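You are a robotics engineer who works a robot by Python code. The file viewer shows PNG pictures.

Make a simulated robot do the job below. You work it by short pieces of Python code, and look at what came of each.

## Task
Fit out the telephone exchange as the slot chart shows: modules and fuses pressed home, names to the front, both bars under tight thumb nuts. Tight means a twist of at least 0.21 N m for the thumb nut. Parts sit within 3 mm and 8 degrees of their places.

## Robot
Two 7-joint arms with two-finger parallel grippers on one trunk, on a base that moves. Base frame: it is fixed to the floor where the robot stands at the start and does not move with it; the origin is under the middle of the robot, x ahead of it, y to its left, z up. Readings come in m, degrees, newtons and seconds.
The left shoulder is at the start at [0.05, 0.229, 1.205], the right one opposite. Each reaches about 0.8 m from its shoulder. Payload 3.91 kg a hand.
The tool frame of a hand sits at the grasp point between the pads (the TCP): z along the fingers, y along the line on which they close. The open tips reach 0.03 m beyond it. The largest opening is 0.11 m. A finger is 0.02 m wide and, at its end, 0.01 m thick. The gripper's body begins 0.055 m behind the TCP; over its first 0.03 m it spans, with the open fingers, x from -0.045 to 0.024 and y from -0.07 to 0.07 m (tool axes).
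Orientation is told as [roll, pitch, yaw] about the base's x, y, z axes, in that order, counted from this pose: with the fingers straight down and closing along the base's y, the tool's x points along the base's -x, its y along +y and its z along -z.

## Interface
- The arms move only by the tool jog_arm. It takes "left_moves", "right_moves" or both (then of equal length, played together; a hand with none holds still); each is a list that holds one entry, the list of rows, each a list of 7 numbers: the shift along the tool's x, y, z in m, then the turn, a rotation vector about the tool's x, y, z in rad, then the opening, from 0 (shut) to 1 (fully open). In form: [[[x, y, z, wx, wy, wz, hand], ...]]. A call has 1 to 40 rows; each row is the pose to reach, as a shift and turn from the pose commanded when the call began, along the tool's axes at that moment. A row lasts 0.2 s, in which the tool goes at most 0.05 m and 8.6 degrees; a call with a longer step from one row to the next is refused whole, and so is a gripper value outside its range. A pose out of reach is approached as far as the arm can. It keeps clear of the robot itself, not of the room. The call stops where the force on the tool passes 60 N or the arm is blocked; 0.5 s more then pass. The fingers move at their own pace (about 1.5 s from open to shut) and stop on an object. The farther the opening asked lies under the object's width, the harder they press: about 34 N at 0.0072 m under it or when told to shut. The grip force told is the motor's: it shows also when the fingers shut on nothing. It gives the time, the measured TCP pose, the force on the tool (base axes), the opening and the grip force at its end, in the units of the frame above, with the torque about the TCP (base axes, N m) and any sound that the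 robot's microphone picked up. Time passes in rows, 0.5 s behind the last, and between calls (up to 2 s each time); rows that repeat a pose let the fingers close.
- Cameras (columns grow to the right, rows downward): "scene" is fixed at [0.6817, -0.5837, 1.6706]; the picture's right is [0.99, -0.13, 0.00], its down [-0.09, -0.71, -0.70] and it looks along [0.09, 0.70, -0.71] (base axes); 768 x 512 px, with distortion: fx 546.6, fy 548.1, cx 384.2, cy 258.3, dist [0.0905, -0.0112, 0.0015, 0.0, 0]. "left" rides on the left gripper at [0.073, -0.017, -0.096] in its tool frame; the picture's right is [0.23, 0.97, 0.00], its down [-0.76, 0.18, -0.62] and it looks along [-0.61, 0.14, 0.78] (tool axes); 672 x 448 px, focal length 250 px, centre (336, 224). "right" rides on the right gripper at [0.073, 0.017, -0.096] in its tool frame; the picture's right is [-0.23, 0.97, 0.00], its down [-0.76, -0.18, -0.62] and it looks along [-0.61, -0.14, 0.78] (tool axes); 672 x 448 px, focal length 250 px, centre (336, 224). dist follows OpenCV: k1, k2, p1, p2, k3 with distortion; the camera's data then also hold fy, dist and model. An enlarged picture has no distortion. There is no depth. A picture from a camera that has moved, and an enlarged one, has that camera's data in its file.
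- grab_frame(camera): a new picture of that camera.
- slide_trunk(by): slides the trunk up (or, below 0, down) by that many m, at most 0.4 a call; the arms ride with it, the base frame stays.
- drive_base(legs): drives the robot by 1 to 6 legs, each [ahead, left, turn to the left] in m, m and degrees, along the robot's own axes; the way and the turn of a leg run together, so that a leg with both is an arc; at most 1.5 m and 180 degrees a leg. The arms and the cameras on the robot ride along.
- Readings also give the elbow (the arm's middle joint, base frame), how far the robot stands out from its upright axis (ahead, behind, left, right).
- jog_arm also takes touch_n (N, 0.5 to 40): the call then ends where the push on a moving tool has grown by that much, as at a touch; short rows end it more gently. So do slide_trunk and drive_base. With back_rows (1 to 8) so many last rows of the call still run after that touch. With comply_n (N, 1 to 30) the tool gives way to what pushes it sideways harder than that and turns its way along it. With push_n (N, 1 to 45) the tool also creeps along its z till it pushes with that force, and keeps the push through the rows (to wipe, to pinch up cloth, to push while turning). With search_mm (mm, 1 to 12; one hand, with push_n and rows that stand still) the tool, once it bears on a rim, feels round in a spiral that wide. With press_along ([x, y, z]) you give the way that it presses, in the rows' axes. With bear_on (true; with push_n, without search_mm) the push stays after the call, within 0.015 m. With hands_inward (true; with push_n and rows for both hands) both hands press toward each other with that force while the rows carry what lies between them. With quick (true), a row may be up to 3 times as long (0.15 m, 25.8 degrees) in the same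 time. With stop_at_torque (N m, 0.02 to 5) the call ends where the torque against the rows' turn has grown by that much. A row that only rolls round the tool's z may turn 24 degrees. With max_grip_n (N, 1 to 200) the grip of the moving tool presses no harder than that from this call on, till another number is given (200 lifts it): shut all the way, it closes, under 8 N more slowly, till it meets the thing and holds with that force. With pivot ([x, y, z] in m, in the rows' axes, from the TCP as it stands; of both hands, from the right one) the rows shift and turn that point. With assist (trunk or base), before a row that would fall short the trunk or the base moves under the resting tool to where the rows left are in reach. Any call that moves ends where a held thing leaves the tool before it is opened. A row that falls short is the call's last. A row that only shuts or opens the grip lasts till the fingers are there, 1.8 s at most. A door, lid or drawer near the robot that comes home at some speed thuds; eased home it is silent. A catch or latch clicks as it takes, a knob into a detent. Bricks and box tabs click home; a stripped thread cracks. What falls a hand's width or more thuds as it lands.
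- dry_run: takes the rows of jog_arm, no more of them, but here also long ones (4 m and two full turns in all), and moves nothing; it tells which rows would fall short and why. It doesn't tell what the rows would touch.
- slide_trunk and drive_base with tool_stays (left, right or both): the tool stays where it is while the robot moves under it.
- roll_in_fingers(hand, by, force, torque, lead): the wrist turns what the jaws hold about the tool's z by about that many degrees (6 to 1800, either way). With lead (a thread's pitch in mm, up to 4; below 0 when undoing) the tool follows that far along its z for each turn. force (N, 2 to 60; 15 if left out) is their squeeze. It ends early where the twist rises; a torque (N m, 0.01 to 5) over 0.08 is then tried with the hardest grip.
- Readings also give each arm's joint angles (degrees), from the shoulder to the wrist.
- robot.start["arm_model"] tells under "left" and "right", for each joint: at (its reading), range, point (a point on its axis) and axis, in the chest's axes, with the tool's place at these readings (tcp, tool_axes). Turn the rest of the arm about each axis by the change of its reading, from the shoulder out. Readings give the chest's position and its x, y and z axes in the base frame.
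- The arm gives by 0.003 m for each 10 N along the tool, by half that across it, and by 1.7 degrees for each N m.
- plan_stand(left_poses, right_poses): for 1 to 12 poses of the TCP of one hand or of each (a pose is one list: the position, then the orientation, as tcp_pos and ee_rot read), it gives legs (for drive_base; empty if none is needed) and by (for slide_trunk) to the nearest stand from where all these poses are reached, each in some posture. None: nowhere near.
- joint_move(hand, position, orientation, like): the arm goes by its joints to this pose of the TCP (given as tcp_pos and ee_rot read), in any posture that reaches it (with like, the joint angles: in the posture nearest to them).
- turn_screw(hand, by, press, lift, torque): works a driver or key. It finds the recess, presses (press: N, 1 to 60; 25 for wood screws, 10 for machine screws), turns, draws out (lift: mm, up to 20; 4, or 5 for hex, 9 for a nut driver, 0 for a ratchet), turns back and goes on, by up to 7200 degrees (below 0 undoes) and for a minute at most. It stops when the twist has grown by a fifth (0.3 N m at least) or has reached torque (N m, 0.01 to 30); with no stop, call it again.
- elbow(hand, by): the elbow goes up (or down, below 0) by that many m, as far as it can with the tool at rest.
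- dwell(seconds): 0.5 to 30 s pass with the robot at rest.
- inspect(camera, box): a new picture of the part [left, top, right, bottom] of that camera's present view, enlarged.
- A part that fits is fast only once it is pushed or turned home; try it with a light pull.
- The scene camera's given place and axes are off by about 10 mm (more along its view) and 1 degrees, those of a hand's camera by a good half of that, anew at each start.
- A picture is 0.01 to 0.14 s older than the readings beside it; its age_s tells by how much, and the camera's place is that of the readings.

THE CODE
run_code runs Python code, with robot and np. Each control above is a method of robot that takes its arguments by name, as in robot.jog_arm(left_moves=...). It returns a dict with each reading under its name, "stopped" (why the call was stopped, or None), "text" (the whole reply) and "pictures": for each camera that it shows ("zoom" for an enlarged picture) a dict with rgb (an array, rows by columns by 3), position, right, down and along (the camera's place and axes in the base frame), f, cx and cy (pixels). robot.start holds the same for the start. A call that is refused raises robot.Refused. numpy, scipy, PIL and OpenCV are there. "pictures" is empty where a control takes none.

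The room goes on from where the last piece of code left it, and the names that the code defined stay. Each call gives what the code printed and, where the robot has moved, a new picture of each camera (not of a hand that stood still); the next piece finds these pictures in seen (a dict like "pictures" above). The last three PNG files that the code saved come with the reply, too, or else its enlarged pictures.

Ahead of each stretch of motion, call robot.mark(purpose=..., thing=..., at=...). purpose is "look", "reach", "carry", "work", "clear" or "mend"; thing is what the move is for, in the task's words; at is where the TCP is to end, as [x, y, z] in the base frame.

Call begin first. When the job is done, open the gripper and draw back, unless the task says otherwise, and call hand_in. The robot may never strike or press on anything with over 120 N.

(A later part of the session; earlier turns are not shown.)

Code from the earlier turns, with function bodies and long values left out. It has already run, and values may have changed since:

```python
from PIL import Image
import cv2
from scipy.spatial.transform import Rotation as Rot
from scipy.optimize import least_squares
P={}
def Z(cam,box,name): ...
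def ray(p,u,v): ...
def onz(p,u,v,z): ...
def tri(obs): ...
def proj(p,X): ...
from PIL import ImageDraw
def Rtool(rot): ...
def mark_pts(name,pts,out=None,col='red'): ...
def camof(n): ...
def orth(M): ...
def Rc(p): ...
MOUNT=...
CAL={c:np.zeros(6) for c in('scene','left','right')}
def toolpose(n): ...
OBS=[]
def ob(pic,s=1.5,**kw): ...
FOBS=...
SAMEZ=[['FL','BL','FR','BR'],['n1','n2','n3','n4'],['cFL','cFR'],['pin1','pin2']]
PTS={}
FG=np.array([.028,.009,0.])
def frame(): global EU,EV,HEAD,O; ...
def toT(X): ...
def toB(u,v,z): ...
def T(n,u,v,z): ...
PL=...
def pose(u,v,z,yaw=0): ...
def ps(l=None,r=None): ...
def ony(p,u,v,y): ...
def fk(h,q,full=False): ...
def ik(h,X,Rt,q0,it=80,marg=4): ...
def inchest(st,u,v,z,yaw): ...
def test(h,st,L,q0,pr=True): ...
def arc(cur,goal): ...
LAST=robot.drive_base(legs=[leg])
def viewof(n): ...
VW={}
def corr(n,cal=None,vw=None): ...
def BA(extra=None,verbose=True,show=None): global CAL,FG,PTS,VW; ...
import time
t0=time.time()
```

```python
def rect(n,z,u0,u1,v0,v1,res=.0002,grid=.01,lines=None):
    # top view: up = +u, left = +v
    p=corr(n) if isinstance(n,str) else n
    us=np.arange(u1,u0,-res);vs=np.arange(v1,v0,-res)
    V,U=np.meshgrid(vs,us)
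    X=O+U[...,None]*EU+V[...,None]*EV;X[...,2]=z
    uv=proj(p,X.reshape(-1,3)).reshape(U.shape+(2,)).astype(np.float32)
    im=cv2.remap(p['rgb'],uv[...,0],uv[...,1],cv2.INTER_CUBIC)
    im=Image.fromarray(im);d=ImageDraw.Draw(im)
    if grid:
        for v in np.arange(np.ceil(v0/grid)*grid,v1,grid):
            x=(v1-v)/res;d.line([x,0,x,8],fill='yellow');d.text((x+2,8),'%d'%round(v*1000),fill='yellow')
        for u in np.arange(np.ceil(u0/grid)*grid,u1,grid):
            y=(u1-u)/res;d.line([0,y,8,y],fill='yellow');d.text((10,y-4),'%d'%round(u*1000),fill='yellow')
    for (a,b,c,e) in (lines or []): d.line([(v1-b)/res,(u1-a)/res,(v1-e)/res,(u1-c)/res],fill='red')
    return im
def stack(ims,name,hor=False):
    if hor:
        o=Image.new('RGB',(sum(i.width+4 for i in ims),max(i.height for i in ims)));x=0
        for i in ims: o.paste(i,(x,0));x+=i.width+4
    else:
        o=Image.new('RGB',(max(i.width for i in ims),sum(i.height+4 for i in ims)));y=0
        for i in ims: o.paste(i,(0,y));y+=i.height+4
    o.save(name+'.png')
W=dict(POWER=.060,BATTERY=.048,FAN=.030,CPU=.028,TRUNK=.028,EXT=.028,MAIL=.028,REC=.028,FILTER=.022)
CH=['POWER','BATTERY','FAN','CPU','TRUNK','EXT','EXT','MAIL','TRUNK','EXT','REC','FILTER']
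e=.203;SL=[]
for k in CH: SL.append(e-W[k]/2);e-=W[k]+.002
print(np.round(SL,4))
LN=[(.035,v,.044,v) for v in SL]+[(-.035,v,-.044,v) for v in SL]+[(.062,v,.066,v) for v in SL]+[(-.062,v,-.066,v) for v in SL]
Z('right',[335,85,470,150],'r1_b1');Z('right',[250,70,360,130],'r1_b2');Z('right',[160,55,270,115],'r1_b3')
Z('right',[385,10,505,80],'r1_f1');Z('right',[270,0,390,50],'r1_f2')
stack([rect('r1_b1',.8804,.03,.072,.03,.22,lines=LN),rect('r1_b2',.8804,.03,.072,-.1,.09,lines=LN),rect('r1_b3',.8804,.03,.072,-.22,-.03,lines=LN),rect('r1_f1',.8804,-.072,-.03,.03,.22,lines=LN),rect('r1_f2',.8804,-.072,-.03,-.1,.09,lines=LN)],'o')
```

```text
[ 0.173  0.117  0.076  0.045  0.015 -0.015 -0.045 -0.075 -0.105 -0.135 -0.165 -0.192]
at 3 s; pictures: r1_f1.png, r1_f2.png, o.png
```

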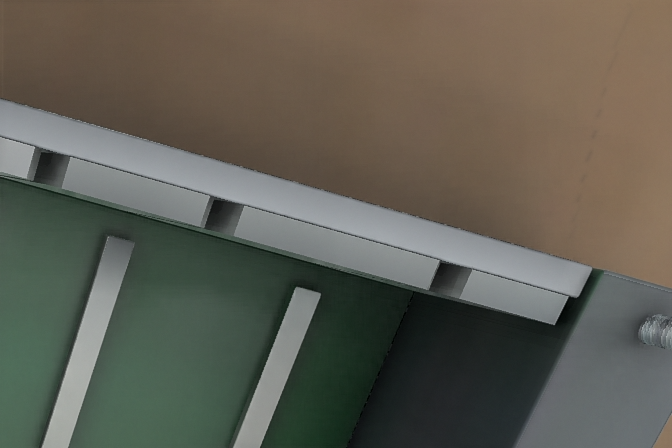

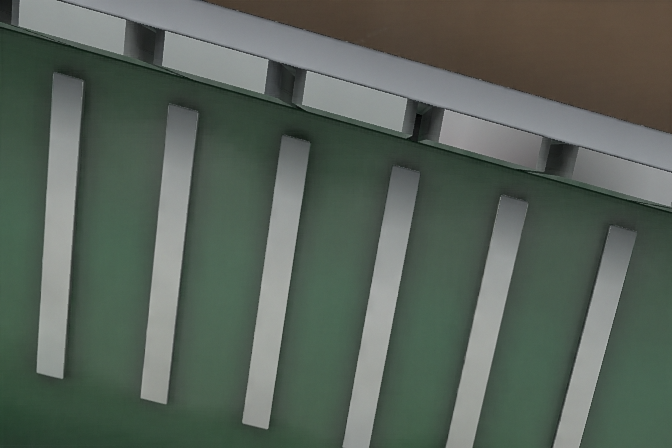

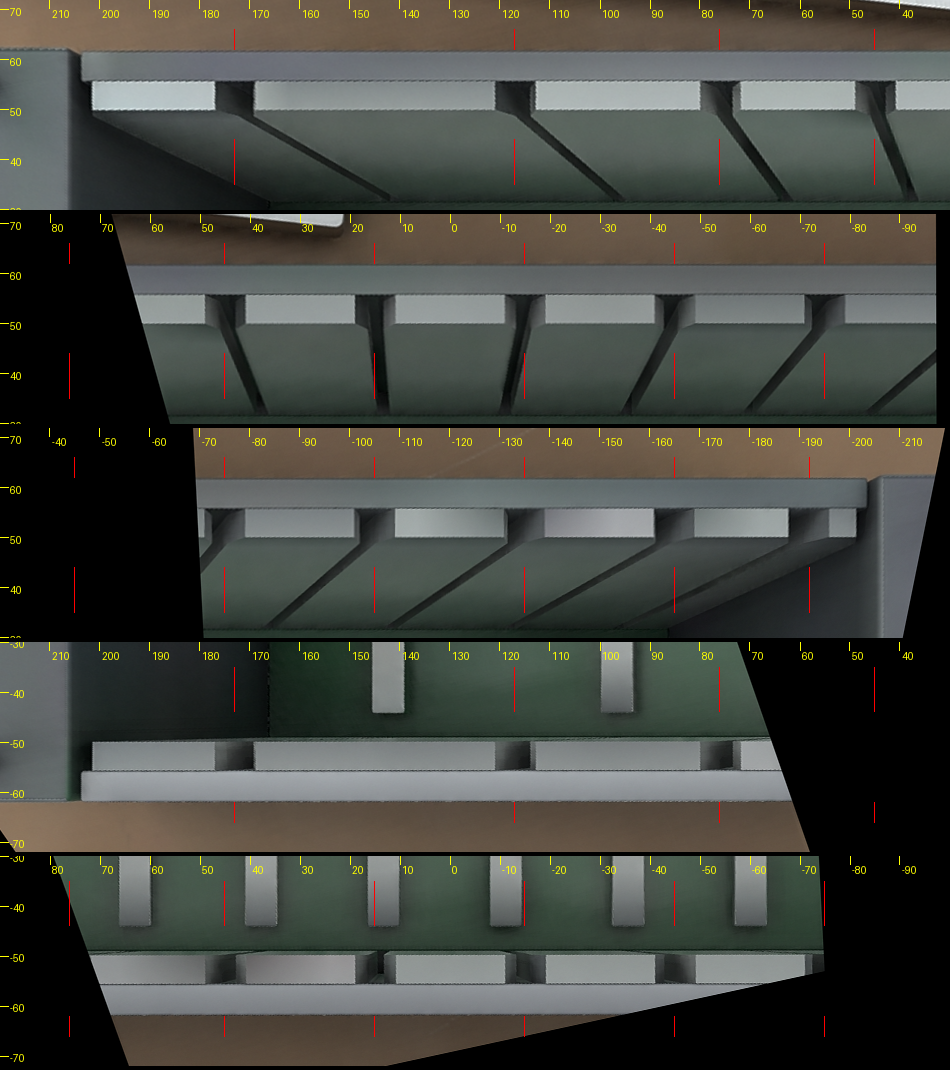

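```python
from scipy.spatial.transform import Slerp
NP=[1]
def snap(h,name=None):
    p=robot.grab_frame(camera=h)['pictures'][h]
    if name is None: name=h[0]+'_now'
    P[name]=p;return name
def cur(h):
    return toolpose(snap(h))
def Ryaw(y): return Rtool([0,0,HEAD+y])
def where(h,pr=True):
    R,t=cur(h);e=Rot.from_matrix(Ryaw(180).T@R).as_rotvec(degrees=True)
    Rl=Rot.from_euler('z',-HEAD,degrees=True).as_matrix()@R@np.diag([-1,1,-1.])
    e=Rot.from_matrix(Rl).as_euler('xyz',degrees=True)
    if pr: print(h,'at',toT(t),'rpy',e.round(2))
    return toT(t),e
def curve(pts,rad):
    # polyline with rounded corners, densely sampled
    pts=[np.array(p,float) for p in pts];out=[pts[0]]
    for i in range(1,len(pts)-1):
        a,b,c=pts[i-1],pts[i],pts[i+1];la,lc=np.linalg.norm(a-b),np.linalg.norm(c-b)
        r=rad[i-1] if hasattr(rad,'__len__') else rad
        ra,rc=r if hasattr(r,'__len__') else (r,r)
        ra=min(ra,la*(.5 if i>1 else 1));rc=min(rc,lc*(.5 if i<len(pts)-2 else 1))
        p0=b+(a-b)/la*ra;p2=b+(c-b)/lc*rc
        for s in np.linspace(0,1,25): out.append((1-s)**2*p0+2*s*(1-s)*b+s*s*p2)
    out.append(pts[-1]);out=np.array(out)
    s=np.r_[0,np.cumsum(np.linalg.norm(np.diff(out,axis=0),axis=1))]
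    return out,s
def prof(n,a=.25):
    t=np.arange(1,n+1)/n;v=1/(1-a)
    return np.where(t<a,v*t*t/(2*a),np.where(t>1-a,1-v*(1-t)**2/(2*a),v*(t-a/2)))
def rows_to(h,wps,R1=None,grip=1.,g0=None,rad=.04,step=.04,turn=None,rspan=(0,1),gspan=(0,.6),n=None,start=None,a=.25):
    R0,t0=start or cur(h)
    pts,s=curve([t0]+list(wps),rad)
    if turn is not None:   # signed yaw turn in degrees, rest by shortest way
        Rz=Rot.from_euler('z',turn,degrees=True).as_matrix();rest=Rot.from_matrix((Rz@R0).T@R1).as_rotvec()
    else:
        turn=0;rest=Rot.from_matrix(R0.T@(R0 if R1 is None else R1)).as_rotvec()
    ang=abs(turn)+np.degrees(np.linalg.norm(rest))
    if n is None: n=int(max(2,np.ceil(s[-1]/step/(1-a)),np.ceil(ang/8.2/(rspan[1]-rspan[0])/.88)))
    f=prof(n,a);rows=[];prev=np.zeros(3)
    tt=np.arange(1,n+1)/n;x=np.clip((tt-rspan[0])/(rspan[1]-rspan[0]),0,1);b=.12;v=1/(1-b)
    fr=np.where(x<b,v*x*x/(2*b),np.where(x>1-b,1-v*(1-x)**2/(2*b),v*(x-b/2)))
    for i in range(n):
        X=np.array([np.interp(f[i]*s[-1],s,pts[:,k]) for k in range(3)])
        R=Rot.from_euler('z',turn*fr[i],degrees=True).as_matrix()@R0@Rot.from_rotvec(rest*fr[i]).as_matrix()
        w=Rot.from_matrix(R0.T@R).as_rotvec();nw=np.linalg.norm(w)
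        if nw>1e-6:
            w2=w*(nw-2*np.pi)/nw
            if np.linalg.norm(w2-prev)<np.linalg.norm(w-prev): w=w2
        prev=w
        g=grip if g0 is None else g0+(grip-g0)*float(np.clip((tt[i]-gspan[0])/(gspan[1]-gspan[0]),0,1))
        rows.append([float(z) for z in np.r_[R0.T@(X-t0),w,g]])
    return rows
def brief(r,h):
    F=np.array(r[h+'_force']);M=np.array(r[h+'_wrist_torque'])
    print('t',r['t'],'stop',r['stopped'],'F',np.round([F@EU,F@EV,F[2]],1),'M',np.round([M@EU,M@EV,M[2]],2),'w',r[h+'_width'],'gf',r[h+'_grasp_force'],'q',r[h+'_joint angles'],'chest z',r['chest position'][2])
    known=('t:','left_','right_','trunk travel','robot x','stands out','chest ')
    for l in r['text'].split('\n'):
        if not l.startswith(known): print('   >',l)
def jog(h,rows,**kw):
    global LAST
    LAST=robot.jog_arm(**{h+'_moves':[rows]},**kw);brief(LAST,h);return LAST
def dry(h,rows):
    r=robot.dry_run(**{h+'_moves':[rows]});print(len(rows),r['text']);return r
def mk(purpose,thing,X): robot.mark(purpose=purpose,thing=thing,at=[float(a) for a in X])
def G(w): return float(np.clip(w/.11,0,1))
x,e=where('right')
rows=rows_to('right',[toB(.28,-.212,1.03),toB(.28,-.212,.935)],Ryaw(180),grip=G(.02),g0=1,turn=-180-e[2],rad=[(.15,.07)],rspan=(0,.95))
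dry('right',rows)
```

```text
right at [0.0301 0.0242 1.174 ] rpy [-0.01 -0.   25.49]
30 every row is in reach
at 3 s; pictures: scene
```

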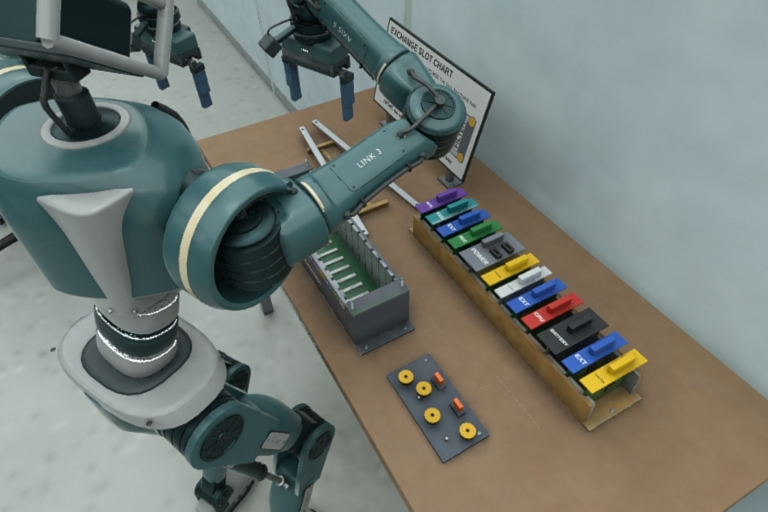

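```python
R0,t0=cur('right');w=rows[-1][3:6]
def lrow(u,v,z): return [float(a) for a in R0.T@(toB(u,v,z)-t0)]+list(w)+[.2]
chain=[(.28,-.212,.905),(.28,-.212,1.03),(.015,.1915,1.03),(.015,.1915,.91),(.015,.1915,1.0),(.28,-.555,.97),(.28,-.555,.905),(.28,-.555,1.02),(.015,-.192,1.03),(.015,-.192,.91),(.015,-.192,.97),(.28,-.044,.97),(.28,-.044,.905),(.28,-.044,1.02)]
rr=rows[3::4]+[rows[-1]]+[lrow(*c) for c in chain];print(len(rr)-len(chain))
dry('right',rr)
```

```text
8
22 every row is in reach
at 3 s; pictures: scene
```

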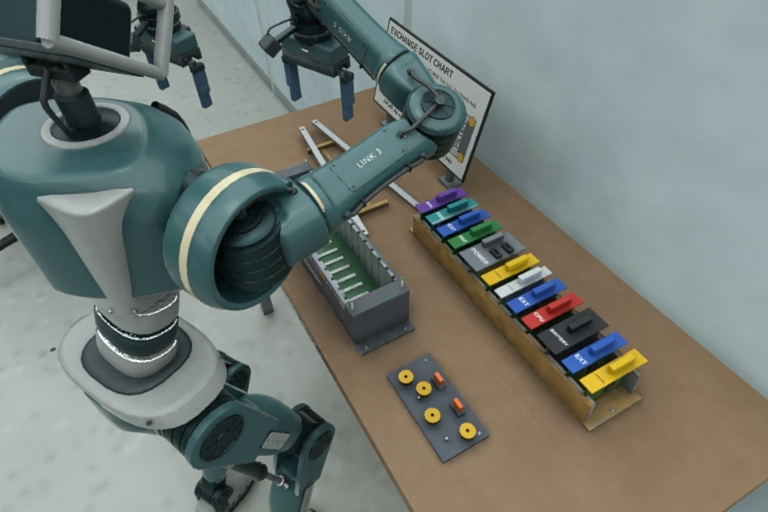

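```python
mk('reach','POWER module',toB(.28,-.212,.905))
jog('right',rows);where('right')
p=Z('right',[250,130,420,300],'r2_a')
```

```text
t 9.1 stop None F [-0.2 -0.7  1. ] M [0.01 0.01 0.  ] w 0.0202 gf 0.0 q [86.7, 50.1, -100.6, 73.3, -88.2, 77.0, 48.5] chest z 1.2092
   > right joints allow a turn about the tool's z of: [120.0, -220.0]
right at [ 0.282  -0.2133  0.9355] rpy [   0.08   -0.14 -179.98]
at 9 s; pictures: scene, right, r2_a.png
```

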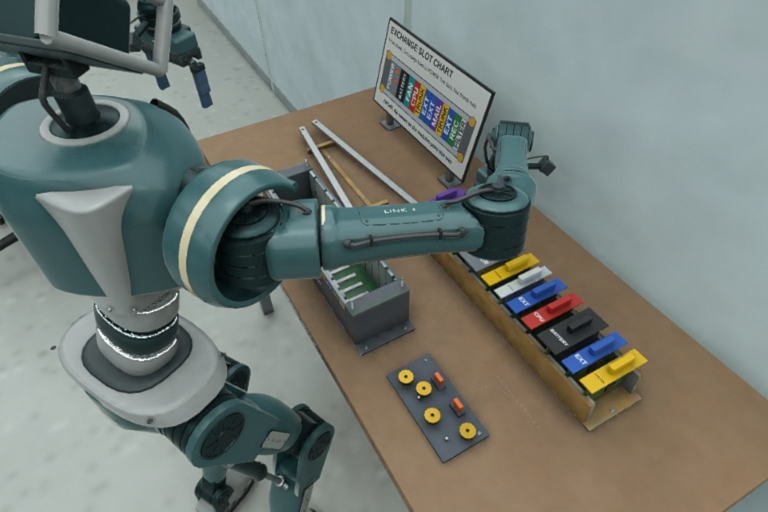

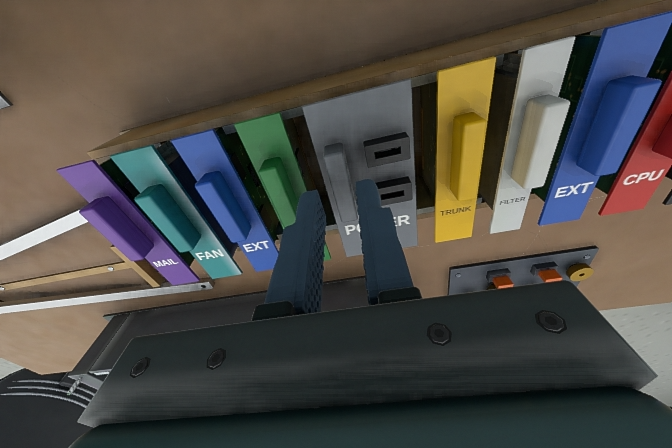

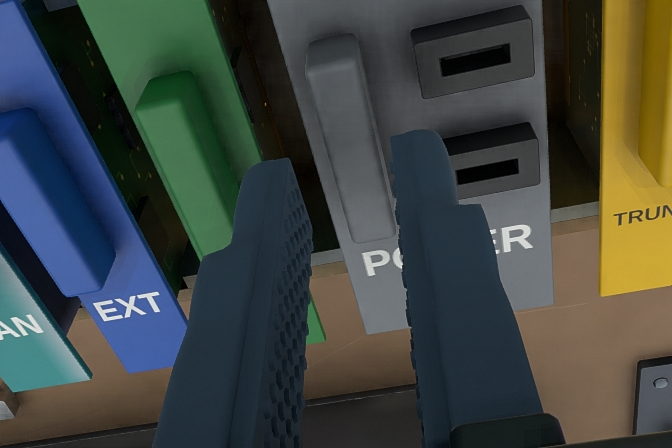

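```python
P['right2']=seen['right']
MR={'left':[],'right':[]}
def logmount(h,p,r):
    Rt=Rc(p)@MOUNT[h][0].T;MR[h].append(Rt.T@(p['position']-np.array(r[h+'_tcp_pos'])))
logmount('right',P['right0'],robot.start);logmount('left',P['left0'],robot.start)
logmount('right',P['right1'],{'right_tcp_pos':[0.6738, 0.2958, 1.1736]});logmount('left',P['left1'],{'left_tcp_pos':[0.4098, 0.4254, 1.1434]})
logmount('right',P['right2'],LAST);print(MR)
Z('right',[40,110,300,295],'r2_L');Z('right',[280,45,520,270],'r2_M');Z('right',[470,0,672,240],'r2_R')
```

```text
{'left': [array([ 0.0723, -0.0156, -0.0957]), array([ 0.0733, -0.017 , -0.0949])], 'right': [array([ 0.0719,  0.0165, -0.0959]), array([ 0.0718,  0.0171, -0.0964]), array([ 0.0764,  0.0165, -0.0968])]}
at 9 s; pictures: r2_L.png, r2_M.png, r2_R.png
```

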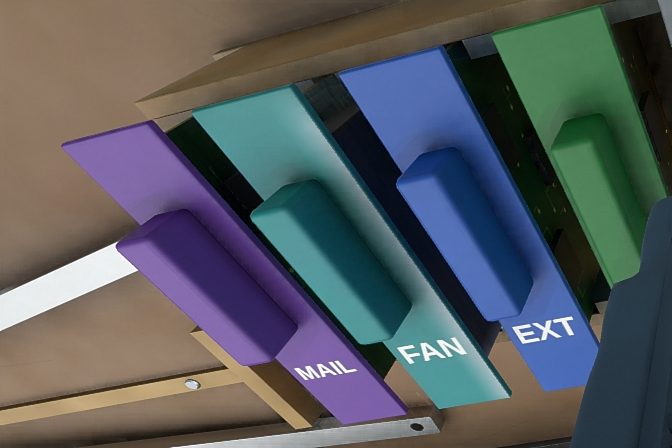

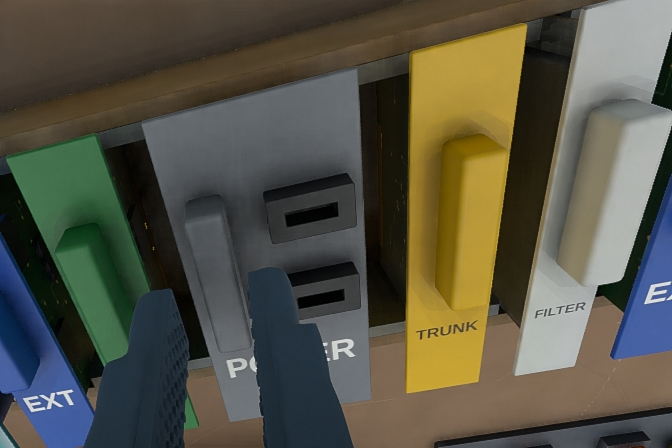

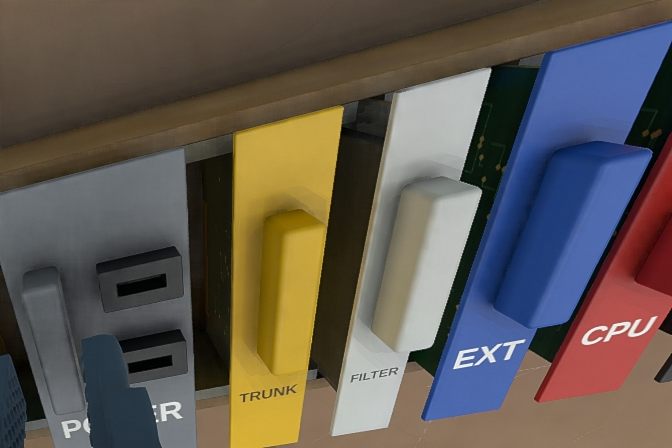

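```python
print(LAST['text']);print(toT(LAST['right_tcp_pos']))
for i in range(3):
    r=robot.grab_frame(camera='right');p=r['pictures']['right'];print(r['text'][:200],p['position'],p['along'])
print(P['right2']['position'],P['r2_L']['position'],P['r2_a']['position'])
```

```text
t: 9.1
left_tcp_pos: [0.4099, 0.4254, 1.1435]
left_ee_rot: [0.0, 0.0, 48.5]
left_force: [-0.2, -0.6, 0.1]
left_wrist_torque: [0.02, 0.05, 0.0]
left_width: 0.1101
left_grasp_force: 0.0
left_joint angles: [-25.4, 124.9, 41.7, 126.2, 121.7, -80.5, 53.4]
left_elbow: [0.1135, 0.4332, 1.3718]
right_tcp_pos: [0.9955, 0.1737, 0.9347]
right_ee_rot: [0.2, -0.3, -157.0]
right_force: [0.1, -0.7, 1.0]
right_wrist_torque: [0.01, 0.01, 0.0]
right_width: 0.0202
right_grasp_force: 0.0
right_joint angles: [86.7, 50.1, -100.6, 73.3, -88.2, 77.0, 48.5]
right_elbow: [0.8857, -0.0943, 1.1929]
right joints allow a turn about the tool's z of: [120.0, -220.0]
trunk travel left (down, up): [-0.425, 0.078]
robot x, y, heading: [0.3713, 0.011, 48.0]
stands out: [0.624, 0.295, 0.548, 0.517]
chest position: [0.3707, 0.0105, 1.2092]
chest axes: [[0.6648, 0.7471, 0.0], [-0.7471, 0.6648, 0.0], [0.0, 0.0, 1.0]]
[ 0.2782 -0.2139  0.9347]
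taken [1.0725 0.1885 1.0313] [-0.616  -0.1072 -0.7804]
taken [1.0725 0.1885 1.0313] [-0.616  -0.1072 -0.7804]
taken [1.0725 0.1885 1.0313] [-0.616  -0.1072 -0.7804]
[1.0725 0.1885 1.0313] [1.0725 0.1885 1.0313] [1.0725 0.1885 1.0313]
at 9 s; pictures: none, as the robot has not moved
```

```python
ob('r2_L',2,MAIL_BL=(61,146),MAIL_BR=(152,120),MAIL_FL=(345,425),MAIL_FR=(407,414),FAN_BL=(193,111),FAN_BR=(292,85),FAN_FL=(441,408),FAN_FR=(511,397),EXTa_BL=(339,73),EXTa_BR=(440,46),EXTa_FL=(545,391),REC_BL=(491,34),REC_BR=(602,6))
ob('r2_L',1,hs2=(192,383),b1R=(417,427))
ob('r2_M',2,POWER_BL=(142,122),POWER_BR=(357,69),POWER_FR=(371,399),POWER_FL=(230,422),TRUNKa_BL=(411,54),TRUNKa_BR=(527,24),TRUNKa_FL=(407,392),TRUNKa_FR=(479,382),FILTER_FL=(516,376),FILTER_FR=(574,367))
ob('r2_R',2,FILTER_BL=(396,93),FILTER_BR=(491,68),EXTb_BL=(550,52),EXTb_FL=(424,420),EXTb_FR=(499,409),CPU_FL=(538,402))
import inspect as _i
src=_i.getsource(BA) if False else None
VS=[.0012,.001]
def BA(extra=None,verbose=True,show=None):
    global CAL,PTS,FG,VW
    names=sorted({o[0] for o in OBS});names=[n for n in names if len({viewof(o[1]) for o in OBS if o[0]==n})>1]
    for n in names:
        if n not in PTS: PTS[n]=tri([(corr(o[1]),o[2],o[3]) for o in OBS if o[0]==n])[0]
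    cs=['scene','left','right']
    use=[o for o in OBS if o[0] in names]
    pics=sorted({o[1] for o in use}|{o[0] for o in FOBS})
    vo={n:viewof(n) for n in pics};vs=sorted({v for v in vo.values() if v});R0={n:Rc(P[n]) for n in pics}
    x0=np.concatenate([CAL[c] for c in cs]+[FG]+[PTS[n] for n in names]+[VW.get(v,np.zeros(6)) for v in vs])
    k0=21+3*len(names);idx={n:i for i,n in enumerate(names)}
    tp={o[1]:toolpose(o[1]) for o in FOBS}
    grp={n:[i for i,o in enumerate(use) if o[1]==n] for n in pics}
    UV=np.array([o[2:4] for o in use],float);SG=np.array([o[4] for o in use],float);PI=np.array([idx[o[0]] for o in use])
    def mk(n,c):
        p=dict(P[n]);R2=R0[n]@Rot.from_rotvec(c[:3]).as_matrix();p['position']=P[n]['position']+R0[n]@c[3:];p['right'],p['down'],p['along']=R2.T;return p
    def f(x):
        cal={c:x[6*i:6*i+6] for i,c in enumerate(cs)};fg=x[18:21]
        X=x[21:k0].reshape(-1,3);vw={v:x[k0+6*i:k0+6*i+6] for i,v in enumerate(vs)}
        ro=np.zeros((len(use),2))
        for n in pics:
            g=grp[n]
            if g: ro[g]=(proj(mk(n,cal[camof(n)]+vw.get(vo[n],0)),X[PI[g]])-UV[g])/SG[g,None]
        r=list(ro.ravel())
        for pic,pp,sy,sx,u,v,hw in FOBS:
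            Rt,t=tp[pp]; r+=list((proj(mk(pic,cal[camof(pic)]),t+Rt@[sx*fg[1],sy*(hw+fg[2]),fg[0]])-[u,v])/(5 if camof(pic)=='scene' else 2))
        for g in SAMEZ:
            z=np.array([X[idx[n],2] for n in g if n in idx]); r+=list((z-z.mean())/.0004)
        r+=list(cal['scene'][:3]/.015)+list(cal['scene'][3:]/.012)
        for c in cs[1:]: r+=list(cal[c][:3]/.008)+list(cal[c][3:]/.004)
        r+=list((fg-[.028,.009,0])/[.004,.002,.001])
        for v in vs: r+=list(vw[v][:3]/VS[0])+list(vw[v][3:]/VS[1])
        if extra: r+=list(extra({n:X[i] for n,i in idx.items()}))
        return np.array(r)
    s=least_squares(f,x0,x_scale=1e-3,loss='soft_l1',f_scale=2,max_nfev=15)
    x=s.x;CAL={c:x[6*i:6*i+6] for i,c in enumerate(cs)};FG=x[18:21];VW={v:x[k0+6*i:k0+6*i+6] for i,v in enumerate(vs)}
    sd=np.sqrt(np.diag(np.linalg.inv(s.jac.T@s.jac)))
    for i,n in enumerate(names): PTS[n]=x[21+3*i:24+3*i]
    frame()
    if verbose:
        for i,c in enumerate(cs): print(c,np.degrees(CAL[c][:3]),CAL[c][3:]*1000,'sd',np.degrees(sd[6*i:6*i+3]).round(2),(sd[6*i+3:6*i+6]*1000).round(1))
        print('finger',FG,sd[18:21],'O',O,HEAD)
        for i,n in enumerate(names):
            if show is None or any(n.startswith(a) for a in show): print(n,toT(PTS[n]),(sd[21+3*i:24+3*i]*1000).round(1))
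        r=s.fun;print('rms',np.sqrt(np.mean(r**2)))
        for i,o in enumerate(use):
            if np.abs(r[2*i:2*i+2]).max()>2: print('bad',o,r[2*i:2*i+2])
        print(r[2*len(use):2*len(use)+2*len(FOBS)].round(1))
        print('views',[np.r_[np.degrees(v[:3]),v[3:]*1000].round(2) for v in VW.values()])
FOBS+=[('r2_a','right2',-1,1,289,158,.0101),('r2_a','right2',1,1,392,136,.0101)]
BA(show=['FL','FR','BL','BR','c','POWER','MAIL','TRUNKa','b1','b2'])
def truetool(n):
    # tool pose from the corrected camera pose of a fitted view
    p=corr(n);c=CAL[camof(n)];Rm,tm=MOUNT[camof(n)]
    Rm2=Rm@Rot.from_rotvec(c[:3]).as_matrix();tm2=tm+Rm@c[3:]
    Rt=Rc(p)@Rm2.T;return Rt,p['position']-Rt@tm2
print(toT(truetool('r2_M')[1]))
zp=PTS['POWER_BR'][2]
stack([rect('r2_M',z,.195,.335,-.27,-.19,res=.0002) for z in(zp,zp+.008,zp+.013)],'o',hor=True)
```

```text
scene [-0.9402 -0.8708  0.5165] [  9.1236   4.0326 -24.6583] sd [0.08 0.11 0.07] [2.3 2.3 2.3]
left [-0.2189 -0.2387 -0.2215] [0.8343 1.8464 0.3827] sd [0.13 0.11 0.08] [0.3 1.5 1.9]
right [ 0.3583 -0.1986 -0.0274] [-1.906  -4.0708  0.6837] sd [0.1  0.08 0.08] [0.3 1.5 1.9]
finger [0.0271 0.0098 0.0006] [0.0024 0.0001 0.0003] O [0.6565 0.2622 0.    ] 22.873670866862348
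BL [0.0541 0.2223 0.9036] [0.7 0.9 2.5]
BR [ 0.0543 -0.2222  0.9038] [0.7 0.7 2.5]
FL [-0.0541  0.2222  0.9037] [0.6 0.8 2.5]
FR [-0.0543 -0.2223  0.9037] [0.8 0.8 2.5]
MAIL_BL [ 0.3272 -0.0304  0.876 ] [1.  0.9 2.5]
MAIL_BR [ 0.3274 -0.0594  0.8758] [1.  1.  2.5]
MAIL_FL [ 0.2029 -0.031   0.8759] [0.9 0.8 2.5]
MAIL_FR [ 0.2035 -0.0587  0.8761] [0.9 0.8 2.5]
POWER_BR [ 0.327  -0.261   0.8761] [1.  1.  2.5]
POWER_FL [ 0.2036 -0.2005  0.8759] [1.  0.9 2.5]
POWER_FR [ 0.2038 -0.2608  0.876 ] [1.  0.9 2.5]
TRUNKa_BL [ 0.3272 -0.2749  0.876 ] [1.  1.  2.5]
TRUNKa_BR [ 0.3273 -0.3033  0.8761] [1.  1.  2.5]
TRUNKa_FL [ 0.2037 -0.2751  0.8758] [1.  1.  2.5]
TRUNKa_FR [ 0.2033 -0.3033  0.876 ] [1.  1.  2.5]
b1L [0.1471 0.4775 0.8094] [1.1 2.1 2.9]
b1R [0.1045 0.0365 0.7915] [0.8 0.8 2.7]
b2L [0.1946 0.4899 0.8101] [1.2 2.3 3. ]
b2R [0.2628 0.0517 0.7919] [1.3 1.  2.8]
cFL [-0.0611  0.2036  0.8798] [1.1 1.4 2.7]
cFR [-0.0608 -0.2033  0.8798] [1.  1.  2.7]
rms 0.3595564526356217
[-0.5 -0.3  0.8  1.4  0.9  0.5 -0.5 -1.6 -0.   0.1 -0.   0.1  0.6  0.3 -0.6 -0.6  0.1  0.1  0.1  0.1 -0.  -0.1 -0.1 -0.   0.3 -0.4 -0.8  0.2]
views [array([-0.01, -0.02, -0.01, -0.43,  0.26, -0.01]), array([-0.  ,  0.01,  0.01,  0.39,  0.14,  0.12]), array([-0.01, -0.02,  0.02, -0.29,  0.39, -0.13]), array([-0.01, -0.01,  0.05, -0.3 ,  0.16,  0.15]), array([ 0.02,  0.01, -0.05, -0.64,  0.  ,  0.83])]
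[ 0.2814 -0.212   0.9348]
at 9 s; pictures: o.png
```

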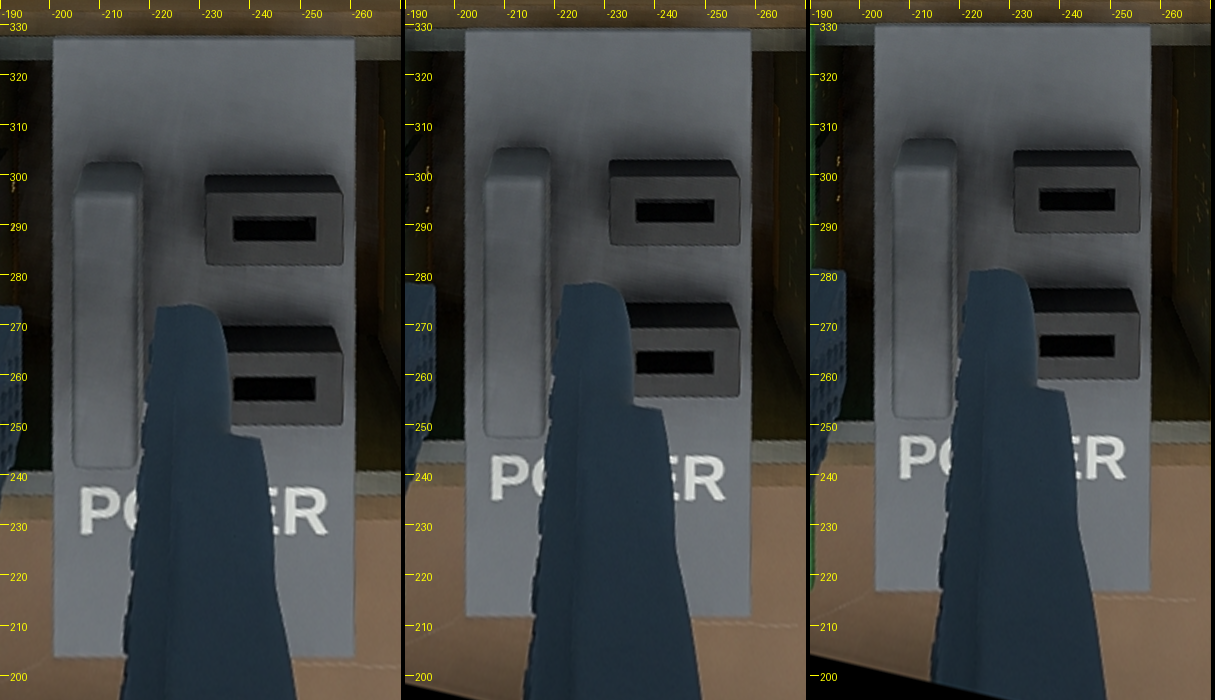

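```python
R,t=truetool('r2_M')
rows=rows_to('right',[toB(.2775,-.2124,.922),toB(.2775,-.2124,.905)],None,grip=G(.0155),g0=G(.02),gspan=(0,.2),rad=.006,n=7,start=(R,t))
r=jog('right',rows,touch_n=4);where('right')
if r['stopped'] is None:
    r=jog('right',[[0,0,0,0,0,0,0]]);where('right')
Z('right',[230,60,450,260],'r3_a')
```

```text
t 10.9 stop None F [ 0.5 -0.1 -0.4] M [ 0.01 -0.   -0.02] w 0.0159 gf 0.0 q [83.4, 49.8, -101.0, 73.0, -89.2, 73.2, 48.9] chest z 1.2092
   > right joints allow a turn about the tool's z of: [120.0, -220.0]
right at [ 0.2759 -0.2126  0.9057] rpy [  -0.26   -0.1  -180.  ]
t 11.5 stop None F [-0.6 -1.4 -0.6] M [-0.17 -0.   -0.03] w 0.012 gf 34.2 q [83.5, 49.6, -101.2, 72.9, -89.5, 73.6, 49.1] chest z 1.2092
   > right joints allow a turn about the tool's z of: [120.0, -220.0]
right at [ 0.2761 -0.2125  0.9056] rpy [   0.18   -0.01 -179.93]
at 12 s; pictures: scene, right, r3_a.png
```

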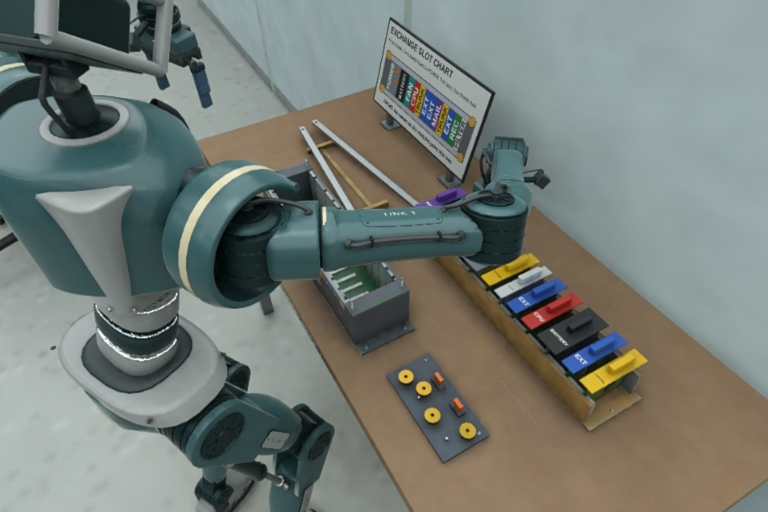

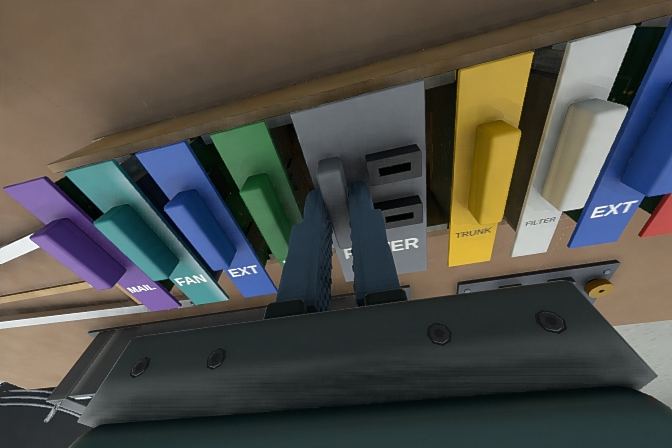

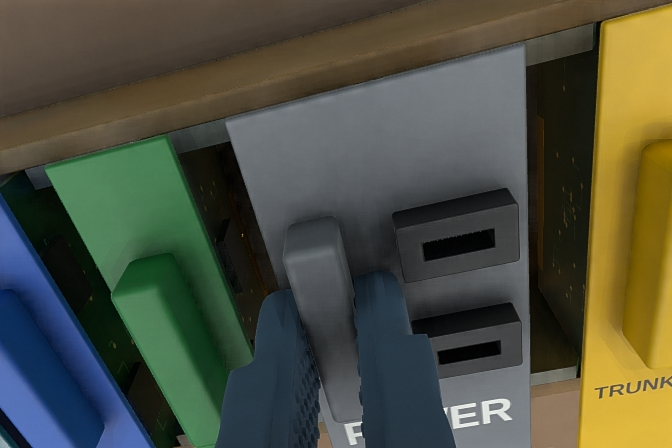

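```python
from scipy.ndimage import map_coordinates,gaussian_filter
def mosaic(h,name,box=(0,0,672,299),k=3):
    base=robot.grab_frame(camera=h)['pictures'][h];H,Wd=base['rgb'].shape[:2]
    tw,th=Wd/k,H/k;x0,y0,x1,y1=box
    m=dict(base);m.pop('dist',None);m.pop('fy',None);f=base['f']*k;m['f']=f;m['cx']=(base['cx']-x0)*k;m['cy']=(base['cy']-y0)*k
    img=np.zeros((int((y1-y0)*k),int((x1-x0)*k),3),np.uint8)
    nx=int(np.ceil((x1-x0)/tw-1e-2));ny=int(np.ceil((y1-y0)/th-1e-2))
    for i in range(nx):
        for j in range(ny):
            a=min(x0+i*tw,Wd-tw);b=min(y0+j*th,H-th)
            p=robot.inspect(camera=h,box=[float(a),float(b),float(a+tw),float(b+th)])['pictures']['zoom']
            s=f/p['f'];A=np.array([[s,0,m['cx']-s*p['cx']],[0,s,m['cy']-s*p['cy']]])
            w=cv2.warpAffine(p['rgb'],A,img.shape[1::-1],flags=cv2.INTER_LINEAR,borderMode=cv2.BORDER_REPLICATE)
            mask=cv2.warpAffine(np.ones(p['rgb'].shape[:2],np.uint8),A,img.shape[1::-1],flags=cv2.INTER_NEAREST)
            mask=cv2.dilate(mask,np.ones((3,3),np.uint8))>0
            img[mask]=w[mask]
    m['rgb']=img;P[name]=m;return name
def H4(R,t): M=np.eye(4);M[:3,:3]=R;M[:3,3]=t;return M
def Tr(*t): return H4(np.eye(3),t)
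def ap(M,X): return np.asarray(X,float)@M[:3,:3].T+M[:3,3]
inv=np.linalg.inv
def TB(): return H4(np.stack([EU,EV,[0,0,1]],1),O)      # table -> base
def camT(n):                                            # camera -> table, by the readings
    p=corr(n,vw={});return inv(TB())@H4(Rc(p),p['position'])
def mountT(h):                                          # camera -> tool
    c=CAL[h];Rm,tm=MOUNT[h];return H4(Rm@Rot.from_rotvec(c[:3]).as_matrix(),tm+Rm@c[3:])
def box(u0,u1,v0,v1,z0,z1): return (np.array([min(u0,u1),min(v0,v1),min(z0,z1)]),np.array([max(u0,u1),max(v0,v1),max(z0,z1)]))
def sil(b,c,vert=False):
    lo,hi=b;out=[]
    for ax in ((0,1,2) if vert else (0,1)):
        a1,a2=[a for a in range(3) if a!=ax]
        for s1 in(0,1):
            for s2 in(0,1):
                f1=c[a1]>hi[a1] if s1 else c[a1]<lo[a1];f2=c[a2]>hi[a2] if s2 else c[a2]<lo[a2]
                if f1!=f2:
                    p=lo.copy();p[a1]=(lo,hi)[s1][a1];p[a2]=(lo,hi)[s2][a2];q=p.copy();q[ax]=hi[ax];out.append((p,q))
    return out
def hits(c,X,b,m=0,short=.002):
    d=X-c;L=np.linalg.norm(d,axis=1);d=d/L[:,None];d[np.abs(d)<1e-9]=1e-9
    t1=(b[0]-m-c)/d;t2=(b[1]+m-c)/d
    tn=np.minimum(t1,t2).max(1);tf=np.maximum(t1,t2).min(1)
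    return (tn<tf)&(tn<L-short)&(tf>0)
def gripboxes(w):
    o=[box(-.05,.027,-.078,.078,-.13,-.053)]
    for s in(-1,1): o+=[box(-.011,.011,s*(w/2-.001),s*(w/2+.012),-.005,.028),box(-.014,.014,s*(w/2-.001),s*(w/2+.019),-.055,.004)]
    return o
def pj(p,Xc): return np.stack([p['cx']+p['f']*Xc[...,0]/Xc[...,2],p['cy']+p['f']*Xc[...,1]/Xc[...,2]],-1)
def fit(n,M0,segs,occ,sig=(.003,.003),piv=None,rng=(9,5,3),ds=.0015,thr=5,draw=None,col=(255,0,0),trim=.0012):
    # M0: object -> camera; occ: list of (camera -> frame, boxes, margin); returns the refined object -> camera
    p=P[n]
    if 'sm' not in p: p['sm']=gaussian_filter(np.sqrt(p['rgb'].astype(np.float32))*16,(.8,.8,0))
    I=p['sm'];X=[];D=[]
    for a,b in segs:
        a=np.asarray(a,float);b=np.asarray(b,float);L=np.linalg.norm(b-a)
        if L<2.2*trim: continue
        k=max(1,int((L-2*trim)/ds))
        for s in (np.linspace(trim,L-trim,k+1)): X.append(a+(b-a)*s/L);D.append((b-a)/L)
    X=np.array(X);D=np.array(D);Xc=ap(M0,X);ok=Xc[:,2]>.02
    for Mf,bs,m in occ:
        c=Mf[:3,3];Y=ap(Mf,Xc)
        for b in bs: ok&=~hits(c,Y,b,m,short=.002 if m<=0 else 0)
    uv=pj(p,Xc);ok&=(uv[:,0]>12)&(uv[:,1]>12)&(uv[:,0]<I.shape[1]-12)&(uv[:,1]<I.shape[0]-12)
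    X=X[ok];D=D[ok]
    if piv is None: piv=inv(M0)[:3,3]
    sg=np.r_[np.broadcast_to(sig[0],3),np.broadcast_to(sig[1],3)]
    def Mx(x): return M0@Tr(*(piv+x[3:]))@H4(Rot.from_rotvec(x[:3]).as_matrix(),np.zeros(3))@Tr(*(-np.asarray(piv)))
    x=np.zeros(6)
    for R_ in rng:
        M=Mx(x);uv=pj(p,ap(M,X));t=pj(p,ap(M,X+1e-3*D))-uv;t/=np.linalg.norm(t,axis=1)[:,None];nr=np.stack([-t[:,1],t[:,0]],1)
        s=np.arange(-R_-1,R_+1.01,.5);prof_=0
        for o in(-1.5,0,1.5):
            Q=uv[:,None]+s[None,:,None]*nr[:,None]+o*t[:,None]
            prof_=prof_+np.stack([map_coordinates(I[...,c],[Q[...,1],Q[...,0]],order=1,mode='nearest') for c in range(3)],-1)/3
        g=np.linalg.norm(prof_[:,2:]-prof_[:,:-2],axis=2);s=s[1:-1]
        pk=(g[:,1:-1]>=g[:,2:])&(g[:,1:-1]>g[:,:-2]);sc=np.where(pk,np.sqrt(g[:,1:-1])*np.exp(-.5*(s[1:-1]/(R_*.8))**2)*(g[:,1:-1]>thr),0)
        j=sc.argmax(1)+1;i=np.arange(len(X));good=sc.max(1)>0
        a,b,c=g[i,j-1],g[i,j],g[i,j+1];off=s[j]+.5*np.clip(.5*(a-c)/(a-2*b+c-1e-9),-.5,.5)
        Q=uv+off[:,None]*nr
        def f(x): return np.r_[np.sum((pj(p,ap(Mx(x),X[good]))-Q[good])*nr[good],1)/max(.7,R_/5)]
        w=np.ones(good.sum())
        for it in range(6):
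            r=f(x);J=np.stack([(f(x+1e-6*e)-r)/1e-6 for e in np.eye(6)],1);w=1/(1+r*r)/8
            A=J.T@(J*w[:,None])+np.diag(1/sg**2);x=x-np.linalg.solve(A,J.T@(w*r)+x/sg**2)
    r=f(x)*max(.7,R_/5);M=Mx(x)
    if draw is not None:
        for q in pj(p,ap(M,X)): cv2.circle(draw,(int(round(q[0])),int(round(q[1]))),1,col,-1)
    sd=np.sqrt(np.diag(inv(A)))
    return M,dict(n=len(X),inl=int((np.abs(r)<1.2).sum()),med=round(float(np.median(np.abs(r))),2),dx=np.r_[np.degrees(x[:3]),x[3:]*1000].round(2),sd=np.r_[np.degrees(sd[:3]),sd[3:]*1000].round(2))
ZR=.876;ZC=.8798;UR=.2653
RK=['MAIL','FAN','EXTa','REC','POWER','TRUNKa','FILTER','EXTb','CPU','BATTERY','EXTc','TRUNKb']
def kind(k): return k[:-1] if k[-1].islower() else k
RV={};e=-.0308
for k in RK: RV[k]=e-W[kind(k)]/2;e-=W[kind(k)]+.014
HO=lambda k:np.array([.012,.018 if k=='POWER' else 0,0])
def modboxes(k):   # module frame: origin at the middle of the plate's top
    w=W[kind(k)]/2;h=HO(k)
    o=[box(-.062,.062,-w,w,-.003,0),box(h[0]-.025,h[0]+.025,h[1]-.006,h[1]+.006,0,.0145),box(-.055,.055,-.001,.001,-.087,-.003)]
    if k=='POWER': o+=[box(u-.007,u+.007,-.026,0,0,.008) for u in(-.003,.027)]
    if k in('POWER','BATTERY','FAN','FILTER'): o+=[box(-.048,.048,-w+.002,w-.002,-.08,-.003)]
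    return o
def sh(b,t): return (b[0]+t,b[1]+t)
MP={k:np.array([UR,RV[k],ZR]) for k in RK}     # places of the standing modules (table frame)
edges=[.2015]+[a for v in SL for a in(v+.004,v-.004)]+[-.2015]
def chassis_segs(c):
    S_=[]
    for s in(-1,1):
        for i in range(0,len(edges),2):
            a,b=edges[i],edges[i+1]
            S_+=[([s*.05,a,ZC],[s*.05,b,ZC]),([s*.056,a,ZC],[s*.056,b,ZC]),([s*.05,a,ZC],[s*.056,a,ZC]),([s*.05,b,ZC],[s*.056,b,ZC])]
    return S_
CHB=[box(s*.05,s*.062,-.203,.203,.783,ZC-.001) for s in(-1,1)]+[box(-.062,.062,s*.206,s*.238,.783,ZC+.003) for s in(-1,1)]
def locate(h,n,w,held=None,Mheld=None,use='all',draw=None,pr=True):
    C=camT(n);c=C[:3,3];segs=[];bs=list(CHB)
    for k,t in MP.items():
        if k==held: continue
        mb=[sh(b,t) for b in modboxes(k)];bs+=mb
        inch=t[0]<.1
        if use=='all' or (use=='rack' and not inch) or (use=='chassis+' and inch): segs+=sil(mb[0],c)
    if use!='rack': segs+=chassis_segs(c)
    occ=[(C,bs,-.0006),(mountT(h),gripboxes(w),.001)]
    if held: occ.append((inv(Mheld),modboxes(held),.001))
    M,info=fit(n,inv(C),segs,occ,sig=(.002,.0015),draw=draw)
    C2=inv(M);Tt=C2@inv(mountT(h))
    if pr: print('hand',Tt[:3,3],rpy(Tt),info)
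    return C2,Tt
def rpy(Tt): return Rot.from_matrix(Tt[:3,:3]@np.diag([-1,1,-1.])).as_euler('xyz',degrees=True).round(2)
def locmod(h,n,k,M0,w,draw=None,sig=(.006,.001),card=False):
    mb=modboxes(k);c=inv(M0)[:3,3];segs=sil(mb[0],c)
    M,info=fit(n,M0,segs,[(inv(M0),mb,-.0006),(mountT(h),gripboxes(w),.001)],sig=sig,piv=HO(k),draw=draw,col=(0,255,0))
    print('module fit',info);return M
t0=time.time();n=mosaic('right','r3');print(time.time()-t0)
d=P[n]['rgb'].copy()
C,Tt=locate('right',n,.012,use='rack',draw=d,held='POWER',Mheld=inv(camT(n))@Tr(*MP['POWER']))
MH=locmod('right',n,'POWER',inv(C)@Tr(*MP['POWER']),.012,draw=d)
print('module',(C@MH)[:3,3],Rot.from_matrix((C@MH)[:3,:3]).as_euler('xyz',degrees=True),time.time()-t0)
Image.fromarray(d).save('o.png')
```

```text
5.550961494445801
hand [ 0.277  -0.2121  0.904 ] [  0.18   0.01 179.96] {'n': 923, 'inl': 731, 'med': 0.54, 'dx': array([-0.01,  0.02,  0.11, -0.78, -0.3 ,  1.55]), 'sd': array([0.02, 0.04, 0.02, 0.09, 0.07, 0.06])}
module fit {'n': 151, 'inl': 139, 'med': 0.22, 'dx': array([-0.04, -0.27,  0.01,  0.12,  0.8 ,  0.13]), 'sd': array([0.31, 0.23, 0.07, 0.06, 0.06, 0.21])}
module [ 0.2654 -0.23    0.8761] [-0.042  -0.2701  0.0098] 5.925525903701782
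at 12 s; pictures: none, as the robot has not moved
```

View /workdir/runs/start0/o.png

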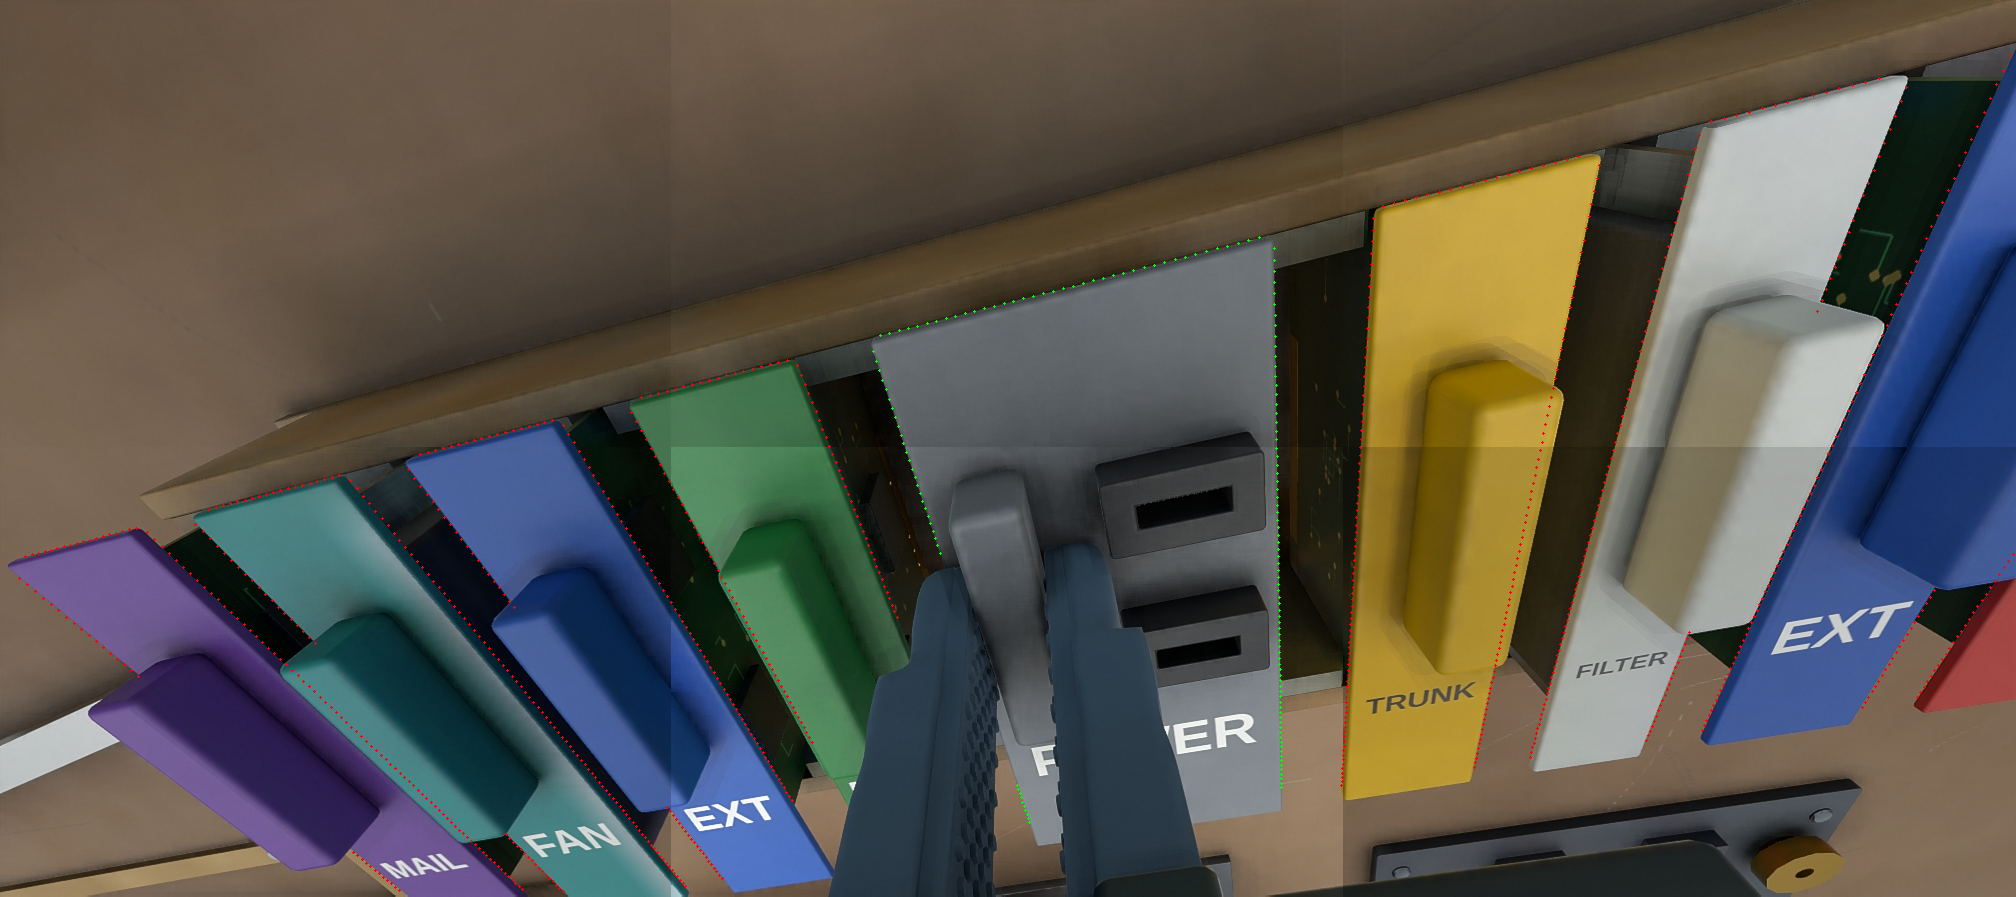

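```python
def gripboxes(w):
    o=[box(-.05,.0225,-.078,.078,-.13,-.0565)]
    for s in(-1,1): o+=[box(-.011,.011,s*(w/2-.001),s*(w/2+.012),-.005,.028),box(-.014,.014,s*(w/2-.001),s*(w/2+.019),-.055,.004)]
    return o
def modboxes(k):
    w=W[kind(k)]/2;h=HO(k)
    o=[box(-.062,.062,-w,w,-.003,0),box(h[0]-.026,h[0]+.026,h[1]-.007,h[1]+.007,0,.017),box(-.055,.055,-.001,.001,-.087,-.003)]
    if k=='POWER': o+=[box(u-.007,u+.007,-.026,0,0,.008) for u in(-.003,.027)]
    if k in('POWER','BATTERY','FAN','FILTER'): o+=[box(-.048,.048,-w+.002,w-.002,-.08,-.003)]
    return o
RCMD={'right':Ryaw(180)}
def path(h,p0,wps,grip,**kw):
    return rows_to(h,[toB(*w) for w in wps],kw.pop('R1',None),grip=grip,start=(RCMD[h],toB(*p0)),**kw)
def show(d,box=None,name='o',s=None):
    im=Image.fromarray(d)
    if box: im=im.crop(box)
    s=s or min(1,1000/im.width);im.resize((int(im.width*s),int(im.height*s)),Image.LANCZOS).save(name+'.png')
p0=Tt[:3,3];off=p0-(C@MH)[:3,3];print(off)
tgt=np.array([0,SL[0],.98])+off
mk('carry','POWER module',toB(*(np.array([0,SL[0],.8835])+off)))
rows=path('right',p0,[(p0[0],p0[1],1.04),(tgt[0],tgt[1],1.04),tgt],0,rad=[(.03,.08),(.08,.03)],step=.04)
print(len(rows));jog('right',rows)
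del MP['POWER']
n=mosaic('right','r4');d=P[n]['rgb'].copy()
MH=locmod('right',n,'POWER',MH,.012,draw=d)
C,Tt=locate('right',n,.012,use='chassis',draw=d,held='POWER',Mheld=MH)
print('module',(C@MH)[:3,3],Rot.from_matrix((C@MH)[:3,:3]).as_euler('xyz',degrees=True))
show(d,(500,100,1500,897))
```

```text
[0.0116 0.0179 0.0279]
21
t 16.2 stop None F [-0.  -0.1 -7.3] M [ 0.13 -0.09  0.01] w 0.0119 gf 33.8 q [94.0, -10.2, -97.5, 61.1, -82.7, 84.5, 96.1] chest z 1.2055
   > right joints allow a turn about the tool's z of: [80.0, -260.0]
module fit {'n': 161, 'inl': 142, 'med': 0.36, 'dx': array([-0.  ,  0.19, -0.02,  0.07,  0.04, -0.38]), 'sd': array([0.32, 0.18, 0.06, 0.08, 0.06, 0.21])}
hand [0.0118 0.1912 1.0081] [ -0.33   0.07 179.97] {'n': 508, 'inl': 474, 'med': 0.42, 'dx': array([-0.13, -0.09,  0.1 ,  0.68, -0.75,  0.08]), 'sd': array([0.07, 0.08, 0.03, 0.29, 0.3 , 0.32])}
module [0.0004 0.1735 0.9797] [ 0.4592 -0.1404 -0.0066]
at 16 s; pictures: scene, right, o.png
```

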